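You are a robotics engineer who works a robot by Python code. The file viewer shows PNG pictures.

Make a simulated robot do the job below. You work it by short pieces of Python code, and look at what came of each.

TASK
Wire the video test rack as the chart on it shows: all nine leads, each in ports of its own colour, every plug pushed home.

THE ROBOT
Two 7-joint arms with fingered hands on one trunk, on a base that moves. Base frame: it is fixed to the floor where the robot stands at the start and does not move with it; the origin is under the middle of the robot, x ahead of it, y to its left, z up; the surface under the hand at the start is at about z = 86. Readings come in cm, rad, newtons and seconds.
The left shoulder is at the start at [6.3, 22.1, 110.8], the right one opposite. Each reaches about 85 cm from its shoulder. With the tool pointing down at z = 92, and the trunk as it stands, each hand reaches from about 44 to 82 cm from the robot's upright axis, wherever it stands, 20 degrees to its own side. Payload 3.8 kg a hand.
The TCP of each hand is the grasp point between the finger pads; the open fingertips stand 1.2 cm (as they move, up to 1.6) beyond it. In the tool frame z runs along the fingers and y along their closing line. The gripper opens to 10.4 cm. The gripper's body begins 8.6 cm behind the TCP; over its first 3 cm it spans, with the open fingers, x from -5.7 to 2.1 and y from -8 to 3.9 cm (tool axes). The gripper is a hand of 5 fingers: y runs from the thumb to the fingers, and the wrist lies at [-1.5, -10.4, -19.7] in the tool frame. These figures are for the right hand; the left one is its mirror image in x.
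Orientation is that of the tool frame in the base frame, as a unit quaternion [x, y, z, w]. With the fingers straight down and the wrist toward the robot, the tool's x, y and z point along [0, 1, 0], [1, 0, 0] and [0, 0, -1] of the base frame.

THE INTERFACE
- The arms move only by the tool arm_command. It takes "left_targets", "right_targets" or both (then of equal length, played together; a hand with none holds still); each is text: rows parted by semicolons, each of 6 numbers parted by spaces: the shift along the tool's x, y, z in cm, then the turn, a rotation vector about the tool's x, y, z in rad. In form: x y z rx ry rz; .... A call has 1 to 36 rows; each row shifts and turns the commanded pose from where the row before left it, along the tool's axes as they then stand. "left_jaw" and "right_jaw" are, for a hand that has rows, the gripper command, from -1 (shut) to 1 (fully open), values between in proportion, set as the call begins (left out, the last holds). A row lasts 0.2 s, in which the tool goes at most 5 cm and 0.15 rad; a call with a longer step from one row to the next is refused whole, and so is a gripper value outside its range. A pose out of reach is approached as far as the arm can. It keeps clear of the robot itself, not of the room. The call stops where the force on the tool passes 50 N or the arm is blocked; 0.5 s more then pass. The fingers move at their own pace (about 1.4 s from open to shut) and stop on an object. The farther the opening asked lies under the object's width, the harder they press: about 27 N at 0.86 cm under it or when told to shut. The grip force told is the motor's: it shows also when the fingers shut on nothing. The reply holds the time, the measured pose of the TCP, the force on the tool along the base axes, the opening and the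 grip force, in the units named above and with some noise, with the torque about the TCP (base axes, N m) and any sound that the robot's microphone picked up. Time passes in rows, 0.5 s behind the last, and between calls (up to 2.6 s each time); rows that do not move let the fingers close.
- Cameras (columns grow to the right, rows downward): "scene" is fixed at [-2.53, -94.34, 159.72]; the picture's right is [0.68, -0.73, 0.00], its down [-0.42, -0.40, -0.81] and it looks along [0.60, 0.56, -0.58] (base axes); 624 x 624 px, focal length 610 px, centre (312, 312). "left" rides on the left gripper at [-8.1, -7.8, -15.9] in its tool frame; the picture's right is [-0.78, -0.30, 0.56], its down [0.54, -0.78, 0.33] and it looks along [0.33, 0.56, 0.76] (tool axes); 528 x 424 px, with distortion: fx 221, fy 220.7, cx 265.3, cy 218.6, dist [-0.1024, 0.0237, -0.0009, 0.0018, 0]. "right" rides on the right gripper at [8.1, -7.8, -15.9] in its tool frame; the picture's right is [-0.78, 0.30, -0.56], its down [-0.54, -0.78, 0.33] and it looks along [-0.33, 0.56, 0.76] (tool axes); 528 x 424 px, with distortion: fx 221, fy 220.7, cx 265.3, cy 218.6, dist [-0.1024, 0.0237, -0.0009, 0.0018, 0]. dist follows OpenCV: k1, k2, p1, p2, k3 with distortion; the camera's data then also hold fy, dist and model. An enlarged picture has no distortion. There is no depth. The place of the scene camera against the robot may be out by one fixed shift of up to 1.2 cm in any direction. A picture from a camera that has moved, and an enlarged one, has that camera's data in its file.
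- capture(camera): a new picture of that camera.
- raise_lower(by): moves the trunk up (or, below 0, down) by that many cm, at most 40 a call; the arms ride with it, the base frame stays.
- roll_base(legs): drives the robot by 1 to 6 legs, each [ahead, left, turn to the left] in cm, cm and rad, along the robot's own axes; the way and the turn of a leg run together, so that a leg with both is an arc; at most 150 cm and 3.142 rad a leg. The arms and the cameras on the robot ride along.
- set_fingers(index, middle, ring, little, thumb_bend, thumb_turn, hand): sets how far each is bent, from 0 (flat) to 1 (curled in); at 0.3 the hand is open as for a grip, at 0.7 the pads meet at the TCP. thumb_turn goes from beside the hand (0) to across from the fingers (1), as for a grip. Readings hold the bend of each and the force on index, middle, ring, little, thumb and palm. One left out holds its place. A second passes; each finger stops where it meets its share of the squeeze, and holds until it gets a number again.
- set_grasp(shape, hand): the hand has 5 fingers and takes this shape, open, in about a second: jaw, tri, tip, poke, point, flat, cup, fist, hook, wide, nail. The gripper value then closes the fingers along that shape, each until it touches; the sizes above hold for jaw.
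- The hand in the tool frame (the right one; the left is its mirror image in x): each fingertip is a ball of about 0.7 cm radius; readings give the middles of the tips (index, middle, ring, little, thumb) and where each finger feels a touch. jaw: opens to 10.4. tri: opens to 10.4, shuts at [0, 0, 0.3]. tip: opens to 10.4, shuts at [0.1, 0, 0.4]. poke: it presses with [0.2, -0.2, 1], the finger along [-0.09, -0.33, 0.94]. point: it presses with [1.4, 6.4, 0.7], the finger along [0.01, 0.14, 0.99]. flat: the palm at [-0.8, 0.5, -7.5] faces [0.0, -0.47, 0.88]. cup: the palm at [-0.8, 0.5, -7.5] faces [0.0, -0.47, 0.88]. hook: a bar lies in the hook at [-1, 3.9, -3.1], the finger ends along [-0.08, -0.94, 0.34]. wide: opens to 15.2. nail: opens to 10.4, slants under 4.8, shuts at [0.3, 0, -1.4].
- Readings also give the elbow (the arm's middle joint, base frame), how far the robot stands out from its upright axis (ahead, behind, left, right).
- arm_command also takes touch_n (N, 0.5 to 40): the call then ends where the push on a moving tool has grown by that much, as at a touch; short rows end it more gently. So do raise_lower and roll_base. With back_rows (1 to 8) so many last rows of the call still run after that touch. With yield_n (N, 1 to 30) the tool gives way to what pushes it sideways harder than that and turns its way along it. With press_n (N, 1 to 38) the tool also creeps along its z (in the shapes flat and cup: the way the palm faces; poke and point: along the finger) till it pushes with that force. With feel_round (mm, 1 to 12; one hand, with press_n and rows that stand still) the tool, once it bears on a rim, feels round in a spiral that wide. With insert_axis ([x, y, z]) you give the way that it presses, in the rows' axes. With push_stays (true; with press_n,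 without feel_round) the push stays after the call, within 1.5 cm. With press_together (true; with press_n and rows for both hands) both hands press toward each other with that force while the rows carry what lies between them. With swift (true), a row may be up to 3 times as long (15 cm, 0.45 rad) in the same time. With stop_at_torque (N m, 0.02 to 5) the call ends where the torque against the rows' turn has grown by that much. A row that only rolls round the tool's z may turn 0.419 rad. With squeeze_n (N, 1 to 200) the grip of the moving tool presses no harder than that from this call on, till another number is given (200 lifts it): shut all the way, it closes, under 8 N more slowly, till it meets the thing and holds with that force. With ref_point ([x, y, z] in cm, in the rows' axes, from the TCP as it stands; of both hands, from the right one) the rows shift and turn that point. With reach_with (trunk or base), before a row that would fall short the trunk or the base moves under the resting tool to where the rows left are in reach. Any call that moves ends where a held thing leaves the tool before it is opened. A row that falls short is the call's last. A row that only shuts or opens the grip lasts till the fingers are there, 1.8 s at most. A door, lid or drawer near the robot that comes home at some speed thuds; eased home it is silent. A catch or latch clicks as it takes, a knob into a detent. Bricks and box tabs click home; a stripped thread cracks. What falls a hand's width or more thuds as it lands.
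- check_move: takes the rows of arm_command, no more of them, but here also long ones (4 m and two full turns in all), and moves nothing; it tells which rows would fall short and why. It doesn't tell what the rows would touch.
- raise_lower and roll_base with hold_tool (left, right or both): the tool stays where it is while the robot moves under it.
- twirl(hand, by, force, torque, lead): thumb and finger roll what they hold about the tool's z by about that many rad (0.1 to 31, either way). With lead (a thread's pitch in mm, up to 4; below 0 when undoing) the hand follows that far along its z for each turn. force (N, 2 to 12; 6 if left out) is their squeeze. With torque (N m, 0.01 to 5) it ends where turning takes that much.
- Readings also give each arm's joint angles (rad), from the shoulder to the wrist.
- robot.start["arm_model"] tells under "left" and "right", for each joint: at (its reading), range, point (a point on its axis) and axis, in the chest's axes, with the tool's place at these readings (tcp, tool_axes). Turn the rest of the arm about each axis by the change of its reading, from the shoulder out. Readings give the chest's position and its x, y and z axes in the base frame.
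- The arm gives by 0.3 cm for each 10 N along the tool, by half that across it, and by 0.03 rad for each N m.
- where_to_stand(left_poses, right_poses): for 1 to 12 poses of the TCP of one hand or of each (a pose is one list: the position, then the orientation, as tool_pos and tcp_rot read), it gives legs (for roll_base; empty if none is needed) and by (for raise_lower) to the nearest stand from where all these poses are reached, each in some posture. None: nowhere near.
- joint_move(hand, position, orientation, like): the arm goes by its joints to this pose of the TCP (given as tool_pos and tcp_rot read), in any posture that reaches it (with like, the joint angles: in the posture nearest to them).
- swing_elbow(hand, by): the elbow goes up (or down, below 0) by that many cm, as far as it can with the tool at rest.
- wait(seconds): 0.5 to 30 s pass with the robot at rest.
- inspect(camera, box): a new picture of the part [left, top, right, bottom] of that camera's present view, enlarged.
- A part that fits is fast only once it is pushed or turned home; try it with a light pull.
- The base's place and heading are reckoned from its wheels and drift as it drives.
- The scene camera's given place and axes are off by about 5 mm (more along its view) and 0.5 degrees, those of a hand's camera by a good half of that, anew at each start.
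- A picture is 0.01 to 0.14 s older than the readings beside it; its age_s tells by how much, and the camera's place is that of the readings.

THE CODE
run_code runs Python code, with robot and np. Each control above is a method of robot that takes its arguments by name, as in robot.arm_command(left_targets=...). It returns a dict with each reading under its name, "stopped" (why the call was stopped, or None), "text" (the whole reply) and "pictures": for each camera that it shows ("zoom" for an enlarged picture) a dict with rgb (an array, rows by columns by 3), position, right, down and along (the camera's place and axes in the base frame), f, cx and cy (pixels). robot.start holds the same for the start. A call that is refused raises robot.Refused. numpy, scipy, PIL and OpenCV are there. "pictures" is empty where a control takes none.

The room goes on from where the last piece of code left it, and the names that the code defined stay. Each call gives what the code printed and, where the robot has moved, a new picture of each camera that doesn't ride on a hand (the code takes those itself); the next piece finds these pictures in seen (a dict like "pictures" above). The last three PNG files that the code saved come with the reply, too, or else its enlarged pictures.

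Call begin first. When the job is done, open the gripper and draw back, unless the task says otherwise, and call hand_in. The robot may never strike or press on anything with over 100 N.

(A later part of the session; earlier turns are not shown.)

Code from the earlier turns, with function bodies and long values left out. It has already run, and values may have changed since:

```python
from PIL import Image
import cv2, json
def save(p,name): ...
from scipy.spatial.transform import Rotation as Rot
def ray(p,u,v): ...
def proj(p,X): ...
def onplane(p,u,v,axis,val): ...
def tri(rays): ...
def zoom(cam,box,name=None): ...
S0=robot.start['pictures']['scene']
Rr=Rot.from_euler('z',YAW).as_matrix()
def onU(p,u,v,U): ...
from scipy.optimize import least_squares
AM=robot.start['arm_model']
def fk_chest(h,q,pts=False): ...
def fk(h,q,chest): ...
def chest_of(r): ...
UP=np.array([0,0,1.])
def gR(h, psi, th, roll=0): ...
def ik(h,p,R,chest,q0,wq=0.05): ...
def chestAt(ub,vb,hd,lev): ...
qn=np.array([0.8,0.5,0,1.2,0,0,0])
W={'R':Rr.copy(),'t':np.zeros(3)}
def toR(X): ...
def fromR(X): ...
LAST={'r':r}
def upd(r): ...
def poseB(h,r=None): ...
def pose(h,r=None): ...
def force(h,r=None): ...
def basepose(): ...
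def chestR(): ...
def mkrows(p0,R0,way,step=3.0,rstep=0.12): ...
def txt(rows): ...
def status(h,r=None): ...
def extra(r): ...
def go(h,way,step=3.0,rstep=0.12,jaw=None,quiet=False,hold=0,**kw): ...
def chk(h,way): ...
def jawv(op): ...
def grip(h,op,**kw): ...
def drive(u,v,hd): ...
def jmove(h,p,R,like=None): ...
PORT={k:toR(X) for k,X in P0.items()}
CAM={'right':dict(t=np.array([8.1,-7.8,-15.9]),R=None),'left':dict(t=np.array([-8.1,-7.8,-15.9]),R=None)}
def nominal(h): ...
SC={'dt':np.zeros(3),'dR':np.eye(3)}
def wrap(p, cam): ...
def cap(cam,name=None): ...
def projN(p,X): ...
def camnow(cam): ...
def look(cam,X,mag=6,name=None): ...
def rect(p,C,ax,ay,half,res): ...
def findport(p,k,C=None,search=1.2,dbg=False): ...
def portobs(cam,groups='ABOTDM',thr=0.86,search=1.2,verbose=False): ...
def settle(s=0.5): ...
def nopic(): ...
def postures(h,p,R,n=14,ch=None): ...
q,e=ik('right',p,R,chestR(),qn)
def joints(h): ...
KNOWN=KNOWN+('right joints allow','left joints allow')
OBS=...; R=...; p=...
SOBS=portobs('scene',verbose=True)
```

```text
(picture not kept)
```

```python
KEYS=[g+c for g in 'ABOTDM' for c in 'ywr']
def ba(src,obs,cam='right'):
    c=CAM[cam]
    def f(x):
        t=c['t0']+x[:3]; R=c['R0']@Rot.from_rotvec(x[3:6]).as_matrix(); P=x[6:].reshape(-1,3); out=[]
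        for o in obs:
            pb,Rb=o[src]; X=fromR(P[KEYS.index(o['k'])]); d=(Rb@R).T@(X-pb-Rb@t)
            out.append((d[:2]/d[2]-o['xy'])*d[2])
        return np.r_[np.ravel(out),0.02*x[:3],1.0*x[3:6],0.01*(x[6:]-x0[6:])]
    x0=np.r_[np.zeros(6),np.ravel([PORT[k] for k in KEYS])]
    s=least_squares(f,x0,loss='soft_l1',f_scale=0.1); res=f(s.x)[:2*len(obs)]
    print(src,'rms',np.round(np.sqrt(np.mean(res**2)),3),'dt',s.x[:3],'dr deg',np.degrees(s.x[3:6]))
    return s.x,res
x1,res1=ba('tcpB',OBS); x2,res2=ba('meas',OBS)
for k,a,b in zip(KEYS,x1[6:].reshape(-1,3),x2[6:].reshape(-1,3)): print(k,a,b)
seenp=None
for o in OBS:
    if seenp is None or np.linalg.norm(o['meas'][0]-seenp)>1e-6:
        seenp=o['meas'][0]; print(o['meas'][1].T@(o['tcpB'][0]-o['meas'][0]),np.degrees(Rot.from_matrix(o['meas'][1].T@o['tcpB'][1]).as_rotvec()))
nopic()
```

```text
tcpB rms 0.052 dt [ 0.11 -0.44 -0.37] dr deg [-0.05  0.03 -0.2 ]
meas rms 0.076 dt [-0.07 -0.29 -0.28] dr deg [-0.03 -0.11  0.06]
Ay [83.54  1.81 99.13] [83.5   1.57 99.11]
Aw [83.58 -1.39 99.14] [83.56 -1.6  99.1 ]
Ar [83.61 -4.6  99.14] [83.58 -4.79 99.09]
By [ 83.62 -10.48  99.2 ] [ 83.65 -10.69  99.03]
Bw [ 83.66 -13.68  99.2 ] [ 83.67 -13.89  99.02]
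Br [ 83.7  -16.88  99.21] [ 83.7  -17.08  99.02]
Oy [ 83.78 -22.8   99.2 ] [ 83.72 -22.95  99.03]
Ow [ 83.81 -26.    99.2 ] [ 83.74 -26.15  99.01]
Or [ 83.83 -29.18  99.21] [ 83.78 -29.37  98.98]
Ty [83.55 -1.   90.96] [83.6  -1.18 90.85]
Tw [83.58 -4.2  90.97] [83.62 -4.38 90.85]
Tr [83.61 -7.4  90.98] [83.64 -7.57 90.85]
Dy [ 83.9  -34.53  91.  ] [ 83.85 -34.64  90.81]
Dw [ 83.9 -38.4  90.8] [ 83.9 -38.4  90.8]
Dr [ 84.06 -41.15  90.84] [ 83.92 -41.07  90.77]
My [ 83.96 -40.02  99.21] [ 83.85 -40.14  98.98]
Mw [ 83.39 -43.01  99.62] [ 83.73 -43.25  99.03]
Mr [ 84.03 -46.49  99.21] [ 83.68 -46.38  99.11]
[0.03 0.01 0.06] [ 0.15  0.11 -0.08]
[ 0.16 -0.04 -0.05] [-0.03 -0.03 -0.14]
[-0.11 -0.04 -0.07] [-0.05 -0.05 -0.01]
[0.14 0.11 0.12] [ 0.05 -0.04 -0.04]
[ 0.04  0.15 -0.08] [-0.04  0.07 -0.14]
[ 0.28 -0.   -0.11] [-0.15  0.04 -0.11]
[0.11 0.1  0.07] [-0.1  -0.08 -0.06]
[-0.05 -0.04 -0.05] [-0.16  0.07 -0.14]
[ 0.06 -0.15 -0.01] [0.06 0.02 0.01]
at 52 s; pictures: none.png
```

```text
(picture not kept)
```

```python
e=np.linalg.norm(res1.reshape(-1,2),axis=1)
print([(o['k'],round(o['sc'],2),round(x,2)) for o,x in zip(OBS,e) if x>0.08])
good=[o for o,x in zip(OBS,e) if o['sc']>0.9 and x<0.15]
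x1,res1=ba('tcpB',good)
e=np.linalg.norm(res1.reshape(-1,2),axis=1); print(np.sort(e)[-8:])
Pf=dict(zip(KEYS,x1[6:].reshape(-1,3)))
for k in KEYS: print(k,np.round(Pf[k],3),sum(o['k']==k for o in good))
nopic()
```

```text
[('Ay', 0.99, np.float64(0.12)), ('Aw', 0.97, np.float64(0.12)), ('Ar', 0.98, np.float64(0.12)), ('By', 0.98, np.float64(0.12)), ('Bw', 0.97, np.float64(0.11)), ('Br', 0.98, np.float64(0.11)), ('Oy', 0.97, np.float64(0.11)), ('Ow', 0.96, np.float64(0.11)), ('Or', 0.96, np.float64(0.1)), ('Ty', 0.98, np.float64(0.12)), ('Tw', 0.97, np.float64(0.11)), ('Tr', 0.98, np.float64(0.11)), ('Dy', 0.93, np.float64(0.08)), ('My', 0.9, np.float64(0.11)), ('Mr', 0.9, np.float64(0.12)), ('Ay', 0.97, np.float64(0.12)), ('Aw', 0.96, np.float64(0.1)), ('Ar', 0.97, np.float64(0.1)), ('By', 0.96, np.float64(0.09)), ('Bw', 0.96, np.float64(0.08)), ('Ty', 0.96, np.float64(0.1)), ('Tw', 0.95, np.float64(0.09)), ('Tr', 0.96, np.float64(0.09)), ('Or', 0.96, np.float64(0.08)), ('Dr', 0.92, np.float64(0.09)), ('My', 0.9, np.float64(0.1)), ('By', 0.98, np.float64(0.11)), ('Bw', 0.96, np.float64(0.11)), ('Br', 0.98, np.float64(0.12)), ('Oy', 0.97, np.float64(0.11)), ('Ow', 0.95, np.float64(0.12)), ('Ty', 0.97, np.float64(0.11)), ('Tw', 0.96, np.float64(0.11)), ('Tr', 0.97, np.float64(0.11)), ('Mr', 0.92, np.float64(0.16))]
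tcpB rms 0.052 dt [ 0.12 -0.43 -0.36] dr deg [-0.07  0.05 -0.22]
[0.12 0.12 0.12 0.12 0.12 0.12 0.12 0.13]
Ay [83.54  1.81 99.11] 6
Aw [83.59 -1.39 99.11] 7
Ar [83.62 -4.59 99.12] 7
By [ 83.63 -10.48  99.18] 8
Bw [ 83.67 -13.68  99.19] 8
Br [ 83.71 -16.88  99.19] 7
Oy [ 83.78 -22.8   99.18] 9
Ow [ 83.82 -26.    99.18] 9
Or [ 83.84 -29.18  99.19] 8
Ty [83.55 -1.   90.93] 8
Tw [83.58 -4.2  90.95] 8
Tr [83.61 -7.4  90.96] 8
Dy [ 83.9  -34.53  90.98] 6
Dw [ 83.9 -38.4  90.8] 0
Dr [ 84.01 -41.08  90.91] 3
My [ 83.92 -39.98  99.25] 5
Mw [ 83.9 -44.   99. ] 0
Mr [ 84.26 -46.51  99.07] 1
at 52 s; pictures: none.png
```

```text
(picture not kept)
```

```python
CAM['right']['t']=CAM['right']['t0']+x1[:3]; CAM['right']['R']=CAM['right']['R0']@Rot.from_rotvec(x1[3:6]).as_matrix()
U0=83.7
for g,v0,z in (('A',1.8,99.18),('B',-10.5,99.18),('O',-22.8,99.18),('T',-1.0,90.95),('D',-34.55,90.95),('M',-40.0,99.18)):
    for i,c in enumerate('ywr'): PORT[g+c]=np.array([U0,v0-3.2*i,z])
def fitW(obs,apply=True,dz=False):
    yaw0=np.arctan2(W['R'][1,0],W['R'][0,0]); c0=np.mean([PORT[o['k']] for o in obs],0); b0=fromR(c0)
    def mk(x):
        R=Rot.from_euler('z',yaw0+x[3]).as_matrix(); return R,b0+np.array([x[0],x[1],x[2] if dz else -W['t'][2]])-R@c0
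    def f(x):
        R,t=mk(x); out=[]
        for o in obs:
            c=CAM[o['cam']]; pb,Rb=o['tcpB']; d=(Rb@c['R']).T@(R@PORT[o['k']]+t-pb-Rb@c['t']); out.append((d[:2]/d[2]-o['xy'])*d[2])
        return np.r_[np.ravel(out),0.02*x[:3],2*x[3]]
    s=least_squares(f,np.zeros(4),loss='soft_l1',f_scale=0.1); res=f(s.x)[:-4]
    print('fitW n',len(obs),'shift',s.x[:3],'yaw',np.round(np.degrees(s.x[3]),2),'rms',np.round(np.sqrt(np.mean(res**2)),3))
    if apply: W['R'],W['t']=mk(s.x)
fitW(good)
def fitscene(obs):
    c=wrap(S0,'scene'); C0=Rr.T@Rot.from_matrix(np.column_stack([S0['right'],S0['down'],S0['along']])).as_matrix(); p0=Rr.T@S0['position']
    def f(x):
        C=Rot.from_rotvec(x[3:]).as_matrix()@C0; out=[]
        for o in obs:
            d=C.T@(PORT[o['k']]-p0-x[:3]); out.append((d[:2]/d[2]-o['xy'])*d[2])
        return np.r_[np.ravel(out),0.01*x[:3],1*x[3:]]
    s=least_squares(f,np.zeros(6)); print(s.x[:3],np.degrees(s.x[3:]),np.round(f(s.x)[:-6].reshape(-1,2).T,2))
    SC['dt']=s.x[:3]; SC['dR']=Rot.from_rotvec(s.x[3:]).as_matrix()
fitscene(SOBS)
ZT=86.0
v1=look('right',[75,-2,86.6],6,'z1.png')
r=go('right',[([74,-4,93],gR('right',90,35))]); settle(1)
v2=look('right',[75,-2,86.6],5,'z2.png')
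v3=look('scene',[75,-2,86.6],6,'z3.png')
```

```text
fitW n 108 shift [-0.  0.  0.] yaw 0.64 rms 0.054
[-0.76  1.    0.91] [-0.17  0.02 -0.46] [[ 0.   -0.    0.    0.01  0.    0.    0.   -0.    0.   -0.01 -0.01 -0.    0.02  0.01 -0.01 -0.02]
 [-0.01 -0.    0.    0.    0.    0.    0.    0.   -0.   -0.01  0.   -0.    0.02  0.01 -0.01 -0.02]]
right p=[74.03 -3.91 93.06] F=[-0.03  0.09 -0.1 ] op=1.47 gf=0.0 stop=None err 0.11 0.41
at 55 s; pictures: scene, z1.png, z2.png, z3.png
```

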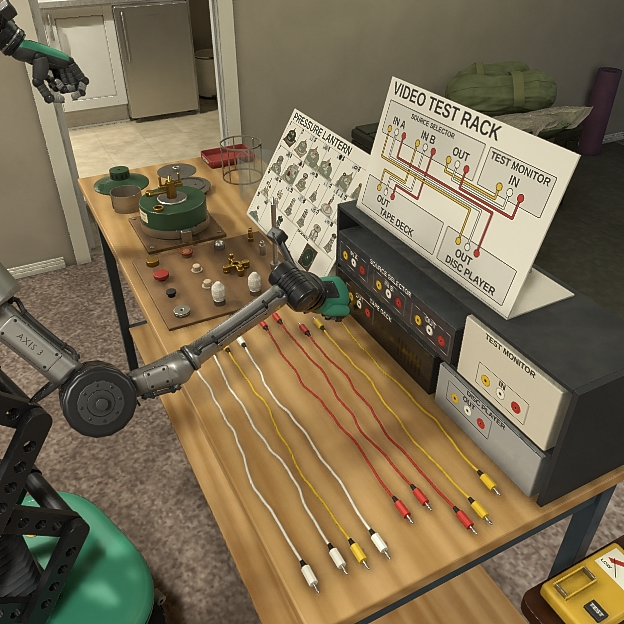

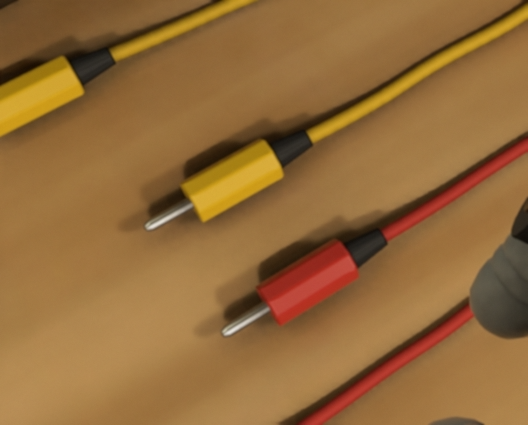

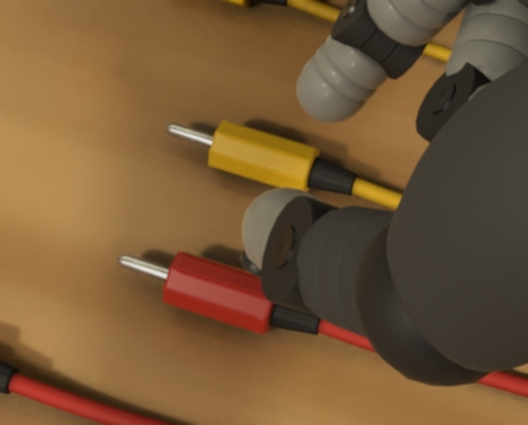

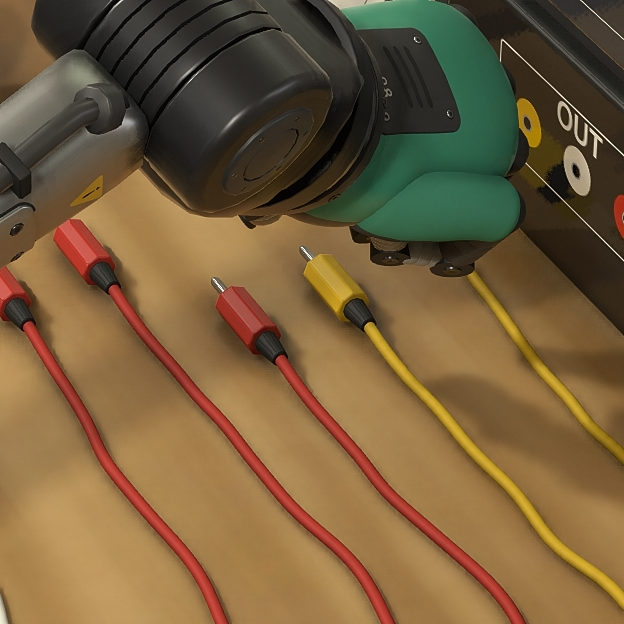

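```python
def T3(*a):
    X,e=tri([ray(*b) for b in a]); print(X,np.round(e,2)); return X
tipy=T3((v1,146,228),(v2,168,128),(v3,301,247))
bey=T3((v1,309,136),(v2,354,185),(v3,367,324))
tipr=T3((v1,223,333),(v2,120,260),(v3,213,279))
ber=T3((v1,383,236),(v2,319,326),(v3,281,357))
print(np.linalg.norm(tipy-bey),np.linalg.norm(tipr-ber))
a=(tipy-bey);a[2]=0;a/=np.linalg.norm(a); b=np.cross(UP,a); c=(tipy+bey)/2
ims=[]
for v in (v1,v2,v3):
    im,_,_=rect(v,c,a,-b,(3,1.2),0.01); im=im.copy()
    for x in range(0,601,50): cv2.line(im,(x,0),(x,12),(0,255,0),1)
    for y in range(20,241,50): cv2.line(im,(0,y),(12,y),(0,255,0),1)
    ims.append(im)
Image.fromarray(np.vstack(ims)).save('z1.png')
```

```text
[76.19  1.21 86.79] [0.05 0.06 0.02]
[76.1  -3.75 86.87] [0.08 0.06 0.02]
[72.7   0.96 86.79] [0.07 0.07 0.02]
[72.67 -3.98 86.84] [0.06 0.11 0.06]
4.958899186437187 4.9409275859024495
at 55 s; pictures: z1.png
```

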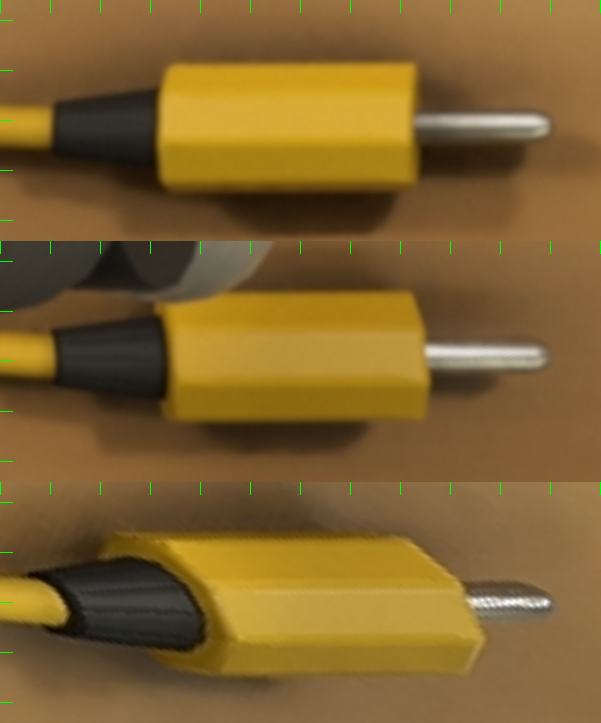

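```python
ZP=86.8; ZT=86.2
way=[([72,-10,104],gR('right',60,35)),([70,-28,104],gR('right',-25,35,-28))]
print(chk('right',way))
r=go('right',way); settle(1); joints('right')
p,R=pose('right')
v=look('scene',p-5*R[:,2],4)
ims=[]
for yy in (3.5,):
    a=np.array([np.cos(np.radians(35)),0,np.sin(np.radians(35))]); up=np.array([np.sin(np.radians(35)),0,-np.cos(np.radians(35))])
    im,_,_=rect(v,p+R@(np.array([0,yy,0])-3*a+4*up),R@a,-R@up,(9,7),0.025); im=im.copy()
    for k in range(-12,7): cv2.line(im,(int((k+12)*40),0),(int((k+12)*40),560),(0,255,0) if k==0 else (90,160,90),1)
    for k in range(-3,12): cv2.line(im,(0,int((11-k)*40)),(720,int((11-k)*40)),(0,255,0) if k==0 else (90,160,90),1)
    ims.append(im)
Image.fromarray(np.vstack(ims)).save('z1.png')
d=p-v['position']; print(R.T@d/np.linalg.norm(d))
```

```text
every row is in reach
right fingertips at the last pose, as now bent (base frame): [[55.6, -51.5, 104.6], [55.2, -46.5, 106.9], [54.0, -45.2, 106.5], [53.1, -44.2, 106.4], [57.3, -49.5, 103.2]]
right p=[ 69.98 -27.77 104.14] F=[-0.63 -0.01  0.5 ] op=1.47 gf=0.0 stop=None err 0.27 0.52
   q [ 0.53  0.46 -0.02  1.48 -0.93 -1.9   1.81] elbow [ 35.28 -16.02 102.97] chest z 125.02
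[ 0.01 -0.98  0.21]
at 60 s; pictures: scene, z1.png
```

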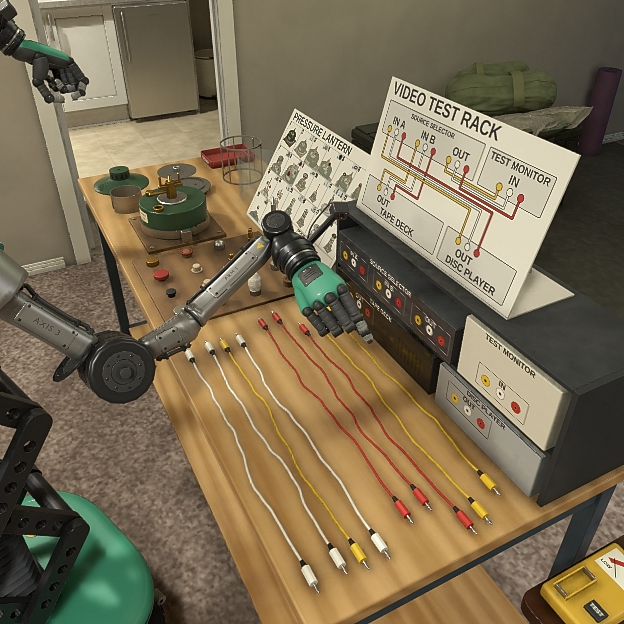

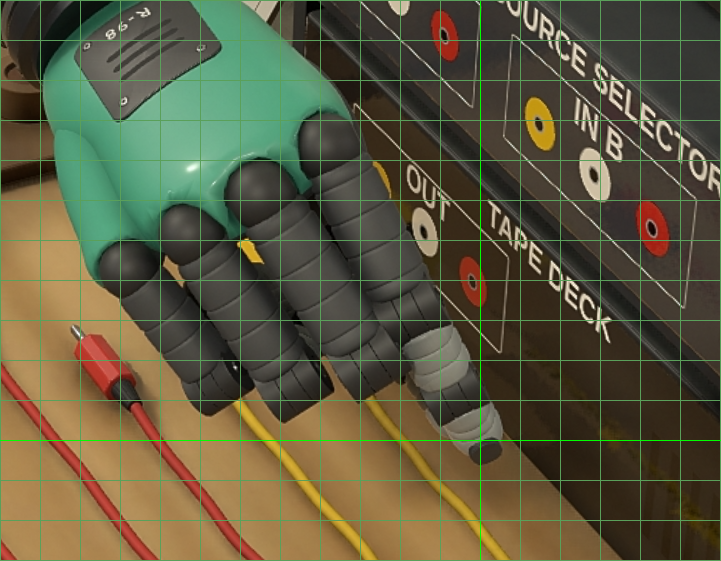

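```python
RB=0.61; TIP=2.63
def frame(a):
    a=np.array(a,float); a/=np.linalg.norm(a); b=np.cross(UP,a); b/=np.linalg.norm(b); return a,b,np.cross(a,b)
def dirv(psi,pitch=0): 
    s,t=np.radians(psi),np.radians(pitch); return np.array([np.cos(s)*np.cos(t),np.sin(s)*np.cos(t),np.sin(t)])
ANG=np.linspace(0,2*np.pi,24,endpoint=False)
def hull(p,c,a,s0,s1,r0,r1):
    a,b,n=frame(a); ring=np.outer(np.cos(ANG),b)+np.outer(np.sin(ANG),n)
    uv=projN(p,np.vstack([c+s0*a+r0*ring,c+s1*a+r1*ring]))
    from scipy.spatial import ConvexHull
    H=ConvexHull(uv); return uv[H.vertices],H.equations
def overlay(p,c,a,im=None,col=(0,255,255)):
    im=(p['rgb'] if im is None else im).copy(); c=np.array(c,float)
    for args in ((-1.25,1.25,RB,RB),(1.25,TIP,0.15,0.13),(-2.33,-1.25,0.25,0.4)):
        cv2.polylines(im,[np.round(hull(p,c,a,*args)[0]*8).astype(np.int32)],True,col,1,cv2.LINE_AA,3)
    return im
def cmask(rgb,col):
    f=cv2.GaussianBlur(rgb.astype(np.float32),(0,0),1.0); R_,G_,B_=f[...,0]+1,f[...,1],f[...,2]
    if col=='y': return ((G_-B_)/R_>0.43)&(G_/R_>0.66)&(R_>70)
    if col=='r': return (G_/R_<0.48)&(R_>65)
    return (B_/R_>0.6)&(R_>135)
def bodypts(p,c,col,a=None):
    sc=p['f']/((np.array(c)-p['position'])@p['along']); m=cmask(p['rgb'],col).astype(np.uint8)
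    k=max(3,int(0.15*sc)|1); m=cv2.morphologyEx(m,cv2.MORPH_CLOSE,cv2.getStructuringElement(cv2.MORPH_ELLIPSE,(k,k)))
    k=max(3,int(0.55*sc)|1); mo=cv2.morphologyEx(m,cv2.MORPH_OPEN,cv2.getStructuringElement(cv2.MORPH_ELLIPSE,(k,k)))
    n,lab,st,cen=cv2.connectedComponentsWithStats(mo); uv=projN(p,c); best=None
    for i in range(1,n):
        if not 0.5<st[i,4]/sc**2<6: continue
        d=np.linalg.norm(cen[i]-uv)
        if best is None or d<best[0]: best=(d,i)
    if best is None: return None,None,sc
    k=max(3,int(0.3*sc)|1); mm=cv2.dilate((lab==best[1]).astype(np.uint8),np.ones((k,k),np.uint8))&m
    cs=cv2.findContours(mm,cv2.RETR_EXTERNAL,cv2.CHAIN_APPROX_NONE)[0]; return max(cs,key=len)[:,0,:].astype(float),cen[best[1]],sc
def fittable(p,c,psi,col,z=None):
    z=ZP if z is None else z
    pts,cen,sc=bodypts(p,[c[0],c[1],z],col)
    if pts is None: print('no plug found'); return None
    c0=onplane(p,cen[0],cen[1],2,z)
    def f(x):
        E=hull(p,np.array([x[0],x[1],z]),dirv(x[2]),-1.25,1.25,RB,RB)[1]; return (pts@E[:,:2].T+E[:,2]).max(1)/sc
    s=min((least_squares(f,[c0[0],c0[1],psi+d],loss='cauchy',f_scale=0.05,x_scale=[1,1,40]) for d in (-25,0,25)),key=lambda s:s.cost)
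    c=np.array([s.x[0],s.x[1],z]); print('plug',col,c,'psi %.1f'%s.x[2],'res %.3f'%np.median(np.abs(s.fun)))
    return c,s.x[2]
def acc(h):
    p=robot.capture(camera=h)['pictures'][h]; return wrap(p,h)['tcp']
def go(h,way,step=3.0,rstep=0.12,jaw=None,quiet=False,hold=0,**kw):
    p0,R0=acc(h); rows=mkrows(p0,R0,way,step,rstep)+[np.zeros(6)]*hold
    for i in range(0,len(rows),36):
        a={h+'_targets':txt(rows[i:i+36])}
        if jaw is not None and i==0: a[h+'_jaw']=jaw
        r=upd(robot.arm_command(**a,**kw))
        ex=extra(r)
        if ex: print('  !',ex)
        if r['stopped']: break
    if not quiet:
        p,R=acc(h); Rt=[w[1] for w in way if w[1] is not None]
        print(h,'p',p,'F',force(h),'op',r[h+'_opening'],'gf',r[h+'_gripper_force'],'stop',r['stopped'],'err',p-way[-1][0], np.round(np.degrees(Rot.from_matrix(R.T@Rt[-1]).magnitude()),2) if Rt else '')
    return r
PINCH={'right':np.array([0.04,-0.11,0.34]),'left':np.array([-0.04,-0.11,0.34])}
def pinchpose(h,c,psi,th=35,roll=0,back=0.15,dz=0.2):
    R=gR(h,psi,th,roll); return np.array(c,float)-back*dirv(psi)+dz*UP-R@PINCH[h],R
c,psi=fittable(v2,[76,-1.4],90,'y')
p,R=pinchpose('right',c,psi,35,-3,dz=4)
print(R[:,2])
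r=go('right',[([70,-10,102],gR('right',45,35)),(p+[-2,0,4],R),(p,R)],jaw=jawv(2.0),touch_n=6); settle(0.6); joints('right')
v=look('right',c+[0,-1,0],4); c,psi=fittable(v,c,psi,'y')
Image.fromarray(overlay(v,c,dirv(psi))).save('z1.png'); print(LAST['r']['right_fingertips'])
```

```text
plug y [76.1  -1.35 86.8 ] psi 90.5 res 0.015
[ 0.04  0.57 -0.82]
right p [76.47 -1.8  91.15] F [0.41 0.04 0.3 ] op 1.97 gf 0.0 stop None err [ 0.26 -0.07  0.09] 0.23
   q [ 0.42  0.4   0.19  1.35  0.81 -1.04  0.18] elbow [ 32.59 -16.08 101.  ] chest z 125.05
plug y [80.94  1.87 86.8 ] psi 89.8 res 0.026
[[-0.05, 1.59, 0.45], [-0.86, -0.43, -4.69], [-2.41, -0.74, -5.5], [-3.62, -0.84, -6.24], [0.02, -1.83, 0.23]]
at 75 s; pictures: scene, z1.png
```

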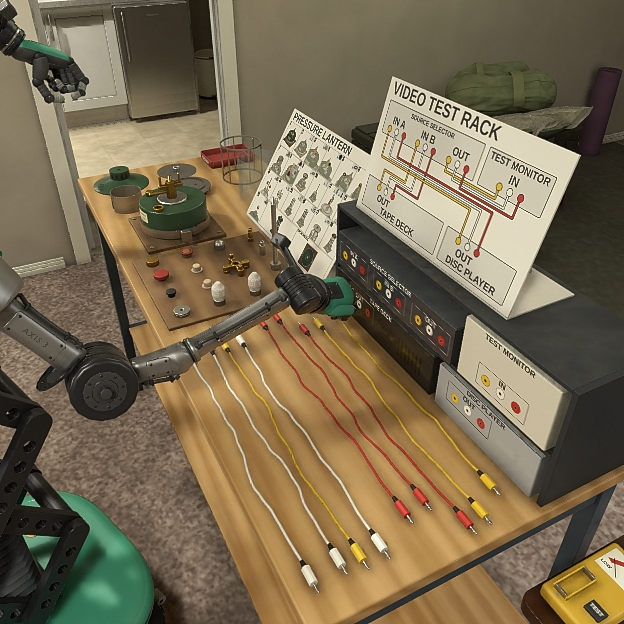

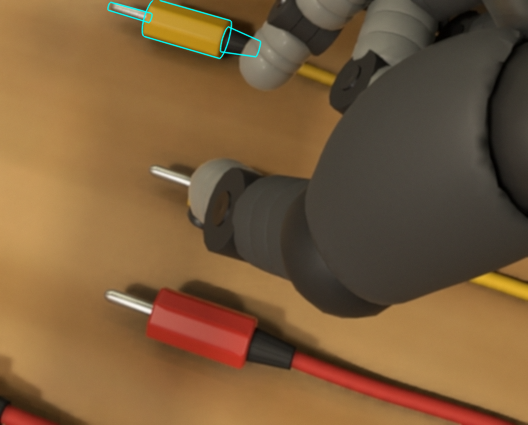

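```python
c=np.array([76.1,-1.35,ZP]); psi=90.5
p,R=pinchpose('right',c,psi,35,-3,dz=0.25)
r=go('right',[(p+[0,0,1.5],R)],touch_n=3)
r=go('right',[(p,R)],step=0.5,touch_n=2.5,hold=3); print(r['right_finger forces'])
v=look('right',c,6); Image.fromarray(overlay(v,c,dirv(psi))).save('z1.png')
```

```text
right p [76.14 -1.68 88.86] F [-0.09 -0.03  0.8 ] op 1.97 gf 0.1 stop None err [-0.06  0.05  0.05] 0.27
right p [76.19 -1.56 87.42] F [-0.62 -0.96  1.9 ] op 1.91 gf 0.0 stop None err [-0.01  0.17  0.11] 0.21
[0.0, 0.1, 0.0, 0.1, 2.0, 0.0]
at 78 s; pictures: scene, z1.png
```

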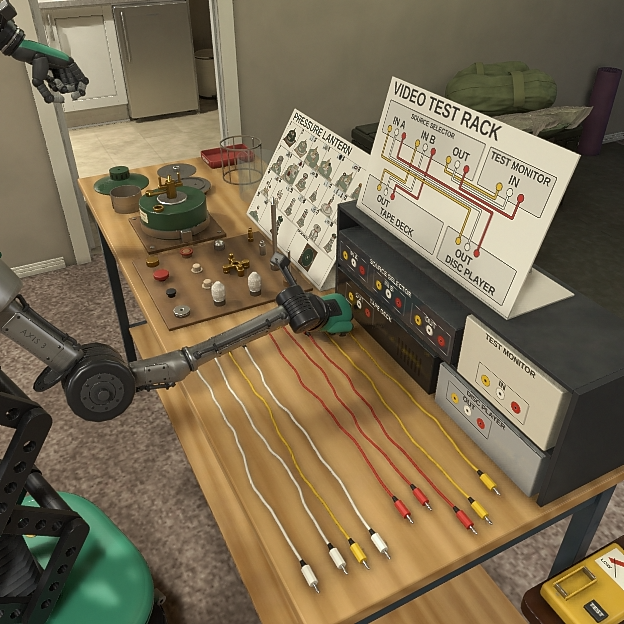

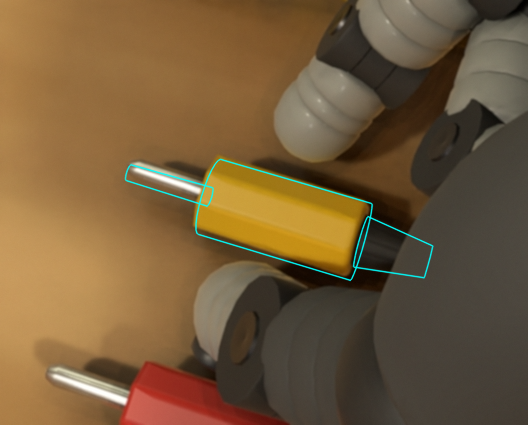

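```python
r=grip('right',0,squeeze_n=15); r=settle(0.6)
print(r['right_opening'],r['right_gripper_force'],r['right_finger forces'],r['right_fingertips'],force('right'))
print([l for l in r['text'].split('\n') if 'touch' in l])
v=look('right',c,6,'z1.png')
p,R=acc('right')
r=go('right',[(p+[-0.5,0,3],R)],step=0.8,hold=3); print(r['right_finger forces'],r['right_fingertips'])
p,R=acc('right')
v=look('right',p,6,'z2.png')
```

```text
0.82 12.2 [10.7, 0.0, 0.1, 0.0, 9.5, 0.0] [[0.16, 0.97, 0.41], [-0.92, -0.28, -5.56], [-2.43, -0.7, -6.33], [-3.62, -0.7, -6.79], [-0.01, -0.89, 0.2]] [0.37 0.45 1.7 ]
['right_touch: [[0.06, 0.58, 0.5], -, -, -, [-0.15, -0.4, 0.35]]']
right p [75.76 -1.58 90.25] F [-0.37 -0.76  0.  ] op 0.83 gf 12.5 stop None err [ 0.03 -0.08 -0.15] 0.14
[9.2, 0.1, 0.1, 0.0, 8.8, 0.0] [[0.16, 0.97, 0.41], [-0.97, -0.19, -5.82], [-2.53, -0.63, -6.32], [-3.68, -0.67, -6.96], [0.08, -0.97, 0.19]]
at 81 s; pictures: scene, z1.png, z2.png
```

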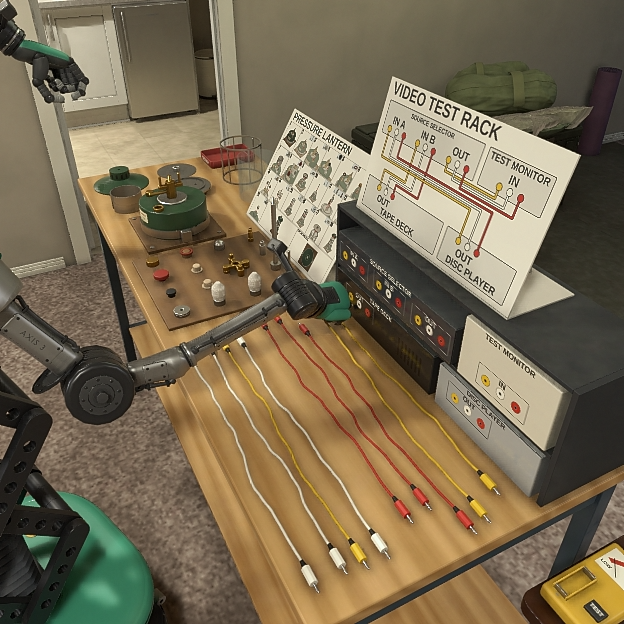

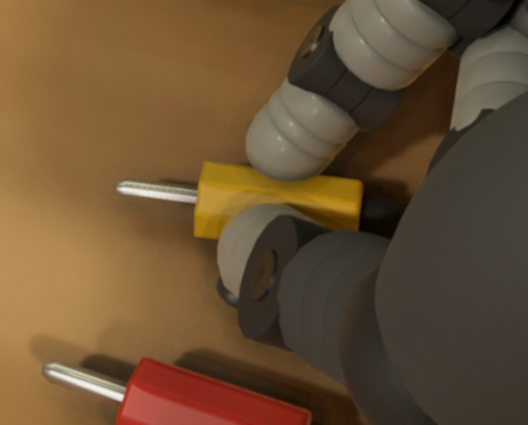

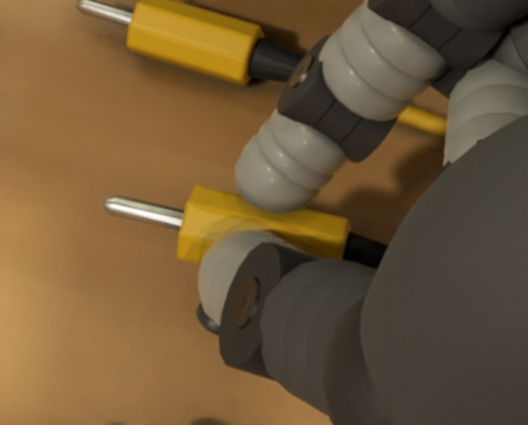

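```python
R=gR('right',0,35)
pp_=PORT['Ty']-np.array([3+TIP,0,0])-R@PINCH['right']
r=go('right',[([74,-2,92.5],gR('right',60,35)),([74.5,-1.5,92],gR('right',20,35)),(pp_,R)],step=2,rstep=0.1,hold=3); joints('right')
p,R=acc('right'); c=p+R@PINCH['right']; a=dirv(0)
h1=look('right',c+1.5*a,6); h2=look('scene',c+1.5*a,6); h3=look('left',c+1.5*a,6)
for i,v in enumerate((h1,h2,h3)): Image.fromarray(overlay(v,c,a)).save('z%d.png'%(i+1))
```

```text
! ['stopped in row 11 (right hand): the held thing left the tool; the commanded pose is now the measured one']
right p [74.18 -1.96 92.23] F [-0.18 -0.7  -0.6 ] op 0.0 gf 8.9 stop stopped in row 11 (right hand): the held thing left the tool; the commanded pose is now the measured one err [-3.67 -0.85  1.02] 42.33
   q [ 0.27  0.23  0.05  1.74 -0.17 -1.2   1.37] elbow [ 27.86 -12.    97.71] chest z 124.96
at 84 s; pictures: scene, z1.png, z2.png, z3.png
```

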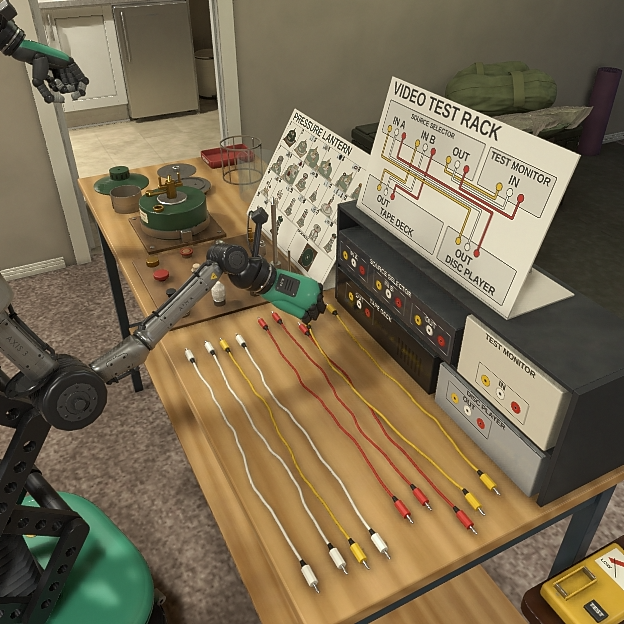

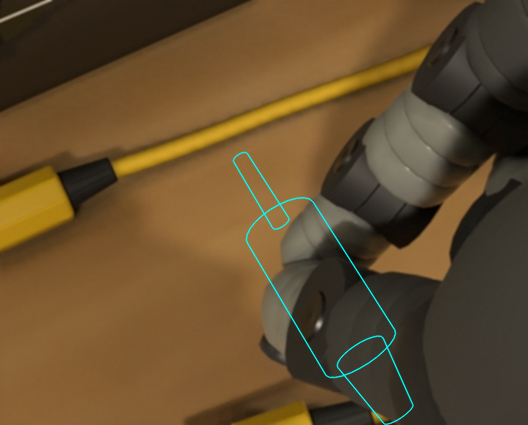

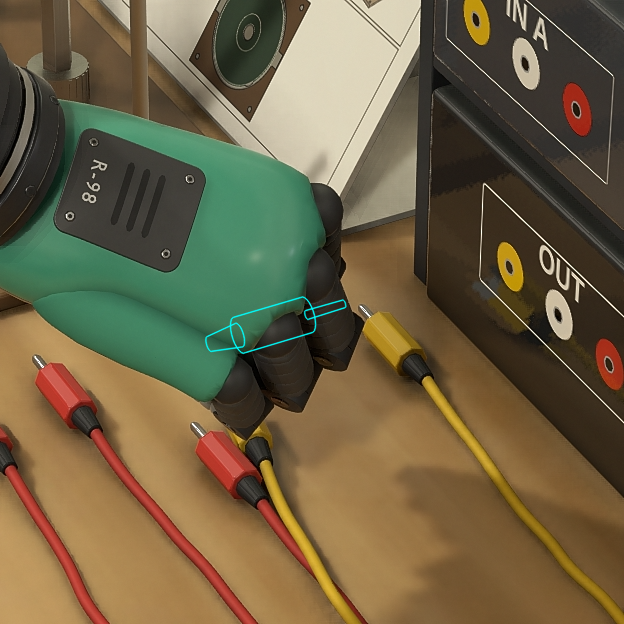

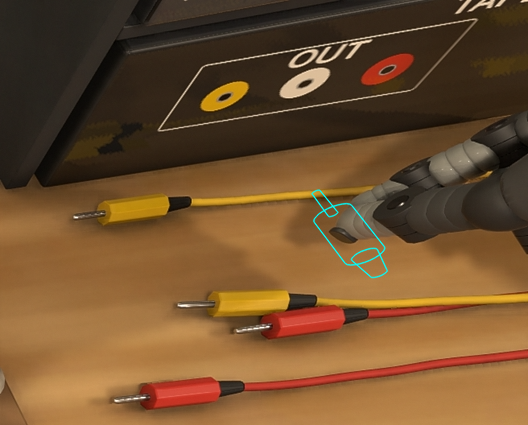

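```python
r=grip('right',1.2)
cl=camnow('left')['position']; p=np.array([64,-2,106.]); d=cl-p; d/=np.linalg.norm(d)
psi=np.degrees(np.arctan2(d[1],d[0])); th=np.degrees(np.arcsin(d[2])); print(cl,psi,th)
r=go('right',[([70,-2,98],None),(p,gR('right',psi,th))],hold=3); joints('right')
def gridview(v,C,ax,ay,half,res=0.025,tick=1):
    im,_,_=rect(v,C,ax,ay,half,res); im=im.copy(); hx,hy=half; o=im.copy()
    for k in np.arange(-int(hx),int(hx)+.1,tick): cv2.line(o,(int(round((k+hx)/res)),0),(int(round((k+hx)/res)),im.shape[0]),(255,255,0) if k==0 else (0,255,0),1)
    for k in np.arange(-int(hy),int(hy)+.1,tick): cv2.line(o,(0,int(round((k+hy)/res))),(im.shape[1],int(round((k+hy)/res))),(255,255,0) if k==0 else (0,255,0),1)
    return cv2.addWeighted(im,.6,o,.4,0)
ims=[]
for shp in ('tip','nail'):
    r=upd(robot.set_grasp(shape=shp,hand='right')); r=grip('right',1.0); r=settle(1); print(shp,r['right_fingertips'],r['right_opening'],r['right_bend'])
    p,R=acc('right'); v=look('left',p-2*R[:,2],6)
    ims.append(gridview(v,p-3*R[:,2],R[:,1],R[:,2],(7,5)))
Image.fromarray(np.vstack(ims)).save('z1.png')
v=look('scene',[53,-49,86.8],6,'z2.png')
```

```text
[ 37.13  42.29 139.88] 121.24498755169854 33.18749253471807
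right p [ 63.99  -1.89 106.02] F [ 0.38 -0.18 -0.2 ] op 0.96 gf 0.0 stop None err [-0.01  0.11  0.02] 0.37
   q [ 0.42  0.64  0.24  1.71  1.25 -1.62  0.09] elbow [ 33.69 -21.86 104.42] chest z 124.96
tip [[0.11, 1.18, 0.38], [-0.91, -0.39, -4.74], [-2.5, -0.75, -5.47], [-3.51, -0.82, -6.2], [0.04, -1.26, 0.36]] 1.08 [0.65, 0.93, 0.95, 0.96, 0.66, 1.0]
nail [[0.24, 1.33, -1.36], [-0.91, -0.39, -4.74], [-2.5, -0.75, -5.47], [-3.51, -0.82, -6.2], [0.22, -1.34, -1.54]] 1.08 [0.74, 0.93, 0.95, 0.96, 0.5, 1.0]
at 98 s; pictures: scene, z1.png, z2.png
```

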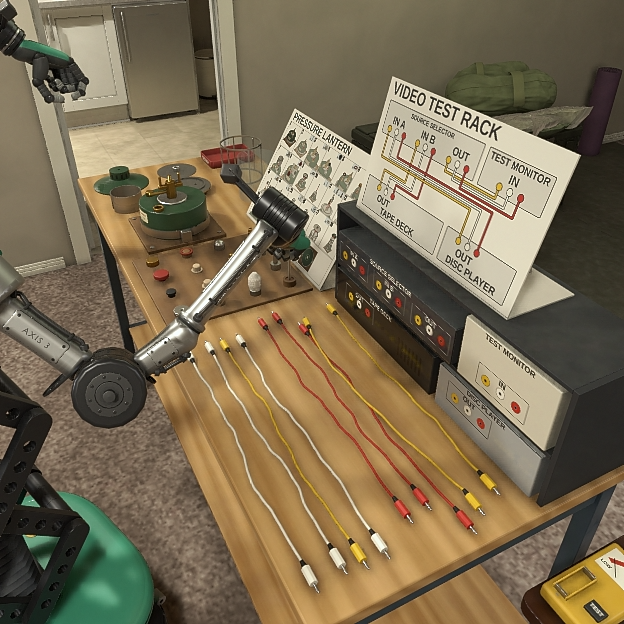

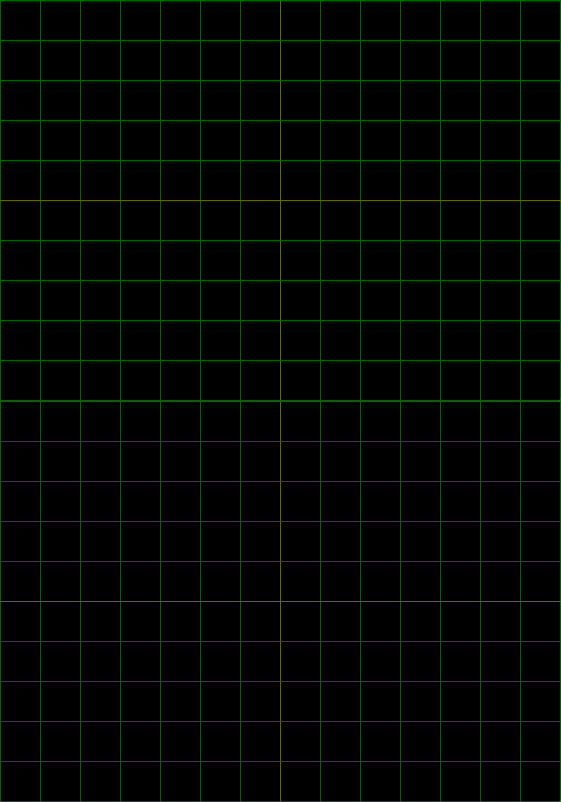

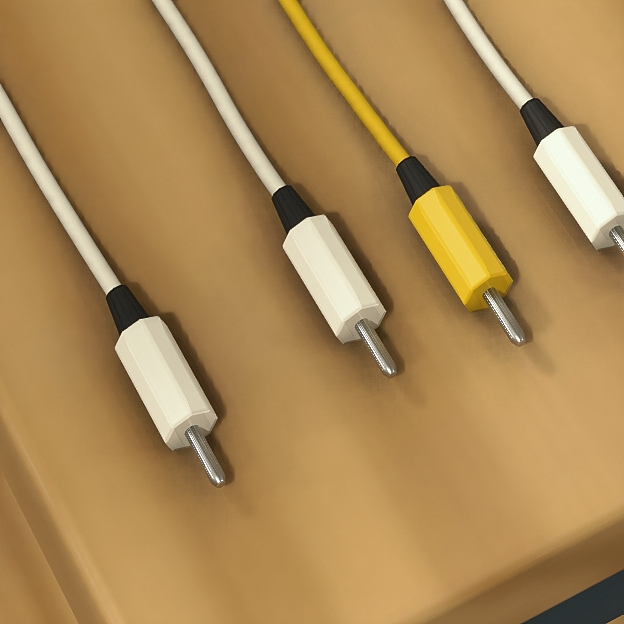

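```python
pl,Rl=acc('left'); print(pl)
r=go('left',[(np.array([44,28,120.]),gR('left',-100,25))],hold=3); joints('left')
cl=camnow('left')['position']; p=np.array([64,-2,106.]); d=cl-p; d/=np.linalg.norm(d)
psi=np.degrees(np.arctan2(d[1],d[0])); th=np.degrees(np.arcsin(d[2])); print(cl,psi,th)
r=go('right',[(p,gR('right',psi,th))],hold=3); joints('right')
ims=[]
for shp in ('nail','tip'):
    r=upd(robot.set_grasp(shape=shp,hand='right')); r=grip('right',1.0); r=settle(1); print(shp,r['right_fingertips'],r['right_opening'],r['right_bend'])
    p,R=acc('right'); v=look('left',p-2*R[:,2],4)
    ims.append(gridview(v,p-3*R[:,2],R[:,1],R[:,2],(7,5)))
Image.fromarray(np.vstack(ims)).save('z1.png')
v=cap('left','l.png')
```

```text
[ 43.82  46.91 122.02]
left p [ 43.98  28.   119.91] F [-0.95  0.3  -0.3 ] op 1.57 gf 0.0 stop None err [-0.02  0.   -0.09] 0.24
   q [ 1.13  0.7  -0.62  2.11  1.41 -1.52  0.8 ] elbow [ 16.97  56.95 116.09] chest z 124.98
[ 36.23  28.88 137.88] 131.95747407997408 37.51238919349733
right p [ 63.8   -1.91 106.  ] F [ 0.03  0.22 -0.4 ] op 1.08 gf 0.1 stop None err [-0.2   0.09 -0.  ] 0.46
   q [ 0.55  0.64  0.18  1.51  1.38 -1.72 -0.07] elbow [ 35.9  -20.97 106.03] chest z 124.98
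nail [[0.25, 1.14, -1.42], [-0.99, -0.25, -4.71], [-2.5, -0.75, -5.47], [-3.51, -0.82, -6.2], [0.24, -1.3, -1.49]] 1.07 [0.74, 0.93, 0.95, 0.96, 0.5, 1.0]
tip [[0.06, 1.06, 0.33], [-0.92, -0.37, -4.7], [-2.52, -0.68, -5.5], [-3.51, -0.82, -6.2], [0.04, -1.22, 0.29]] 1.09 [0.66, 0.93, 0.95, 0.96, 0.66, 1.0]
at 109 s; pictures: scene, z1.png, l.png
```

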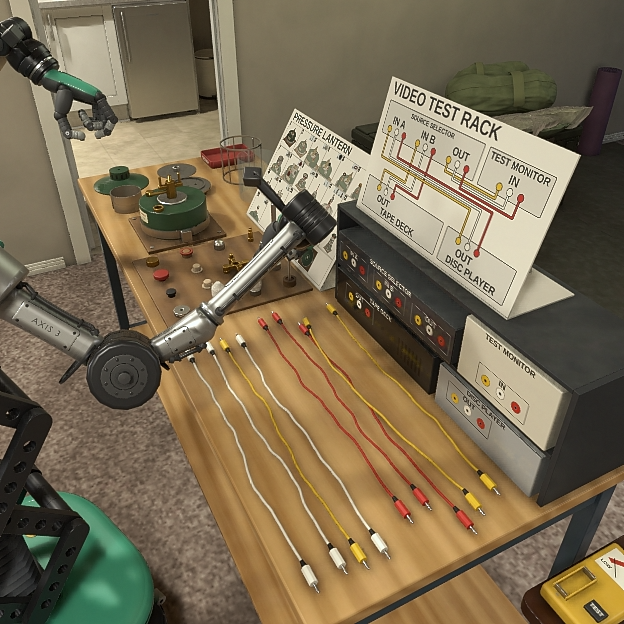

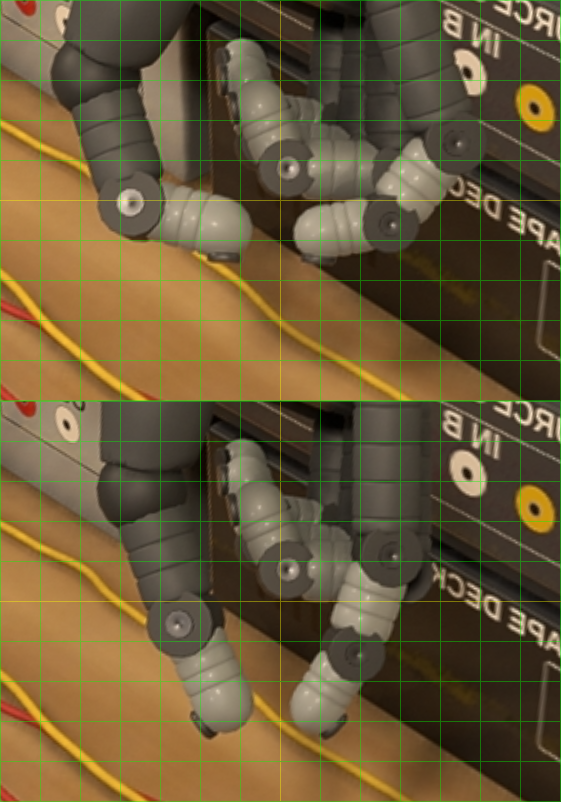

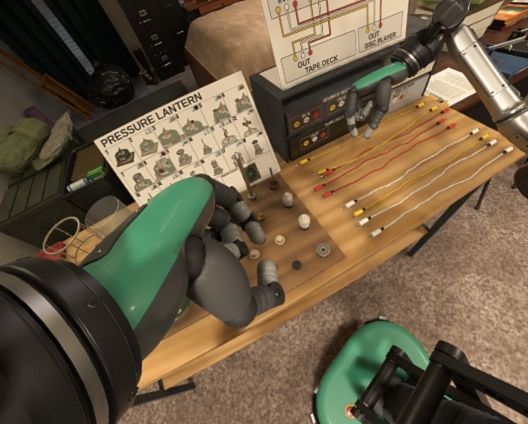

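```python
def touches(h): return [l for l in LAST['r']['text'].split('\n') if l.startswith(h+'_touch')]
def fittable(p,c,psi,col,z=None,maxd=1.6):
    z=ZP if z is None else z; cp=np.array([c[0],c[1],z])
    pts,cen,sc=bodypts(p,cp,col)
    if pts is None: raise RuntimeError('no plug found')
    c0=onplane(p,cen[0],cen[1],2,z)
    if np.linalg.norm(c0-cp)>maxd: raise RuntimeError('plug too far from guess %s'%c0)
    def f(x):
        E=hull(p,np.array([x[0],x[1],z]),dirv(x[2]),-1.25,1.25,RB,RB)[1]; return (pts@E[:,:2].T+E[:,2]).max(1)/sc
    s=min((least_squares(f,[c0[0],c0[1],psi+d],loss='cauchy',f_scale=0.05,x_scale=[1,1,40]) for d in (-25,0,25)),key=lambda s:s.cost)
    c=np.array([s.x[0],s.x[1],z]); print('plug',col,c,'psi %.1f'%s.x[2],'res %.3f'%np.median(np.abs(s.fun)))
    return c,s.x[2]
c=np.array([66.1,3.7,ZP]); psi=90
p,R=pinchpose('right',c,psi,35,2,back=3.5,dz=3.0)
r=go('right',[(p+[0,0,6],R),(p,R)],jaw=jawv(1.9),hold=3); joints('right')
v=look('right',c,5); c,psi=fittable(v,c,psi,'r'); Image.fromarray(overlay(v,c,dirv(psi))).save('z1.png')
p,R=pinchpose('right',c,psi,35,2,dz=0.0)
r=go('right',[(p+[0,0,2.0],R)],hold=2)
r=go('right',[(p,R)],step=0.25,touch_n=3,hold=3); r=settle(1); print(force('right'),r['right_finger forces'],touches('right'),r['right_fingertips'],acc('right')[0],pose('right')[0])
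v=look('right',c,6); Image.fromarray(overlay(v,c,dirv(psi))).save('z2.png')
v=look('left',c,6); Image.fromarray(overlay(v,c,dirv(psi))).save('z3.png')
```

```text
right p [66.22 -0.28 89.9 ] F [-0.84 -0.61  0.  ] op 2.01 gf 0.1 stop None err [-0.   -0.25 -0.15] 0.09
   q [ 0.09  0.41  0.21  1.77  0.77 -1.12  0.42] elbow [ 24.77 -19.3   98.03] chest z 124.98
plug r [66.09  3.75 86.8 ] psi 90.0 res 0.023
right p [66.43  3.39 89.2 ] F [ 0.15  0.79 -0.5 ] op 2.01 gf 0.1 stop None err [0.22 0.02 0.15] 0.11
  ! ["stopped in row 10 (right hand): the force on the tool changed by as much as was asked; the commanded pose now lies on the row's line, as far along as the tool got"]
right p [66.07  3.37 87.31] F [-1.3   0.39  1.9 ] op 1.92 gf 0.1 stop stopped in row 10 (right hand): the force on the tool changed by as much as was asked; the commanded pose now lies on the row's line, as far along as the tool got err [-0.14  0.01  0.26] 0.47
[-0.55  0.66  2.  ] [1.5, 0.0, 0.1, 0.0, 0.1, 0.0] ['right_touch: [[-0.45, 1.75, 1.21], -, -, -, -]'] [[0.02, 1.67, 0.46], [-0.92, -0.37, -4.7], [-2.52, -0.68, -5.5], [-3.51, -0.82, -6.2], [0.04, -1.71, 0.27]] [66.08  3.39 87.32] [66.17  3.25 87.21]
at 116 s; pictures: scene, z1.png, z2.png, z3.png
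```

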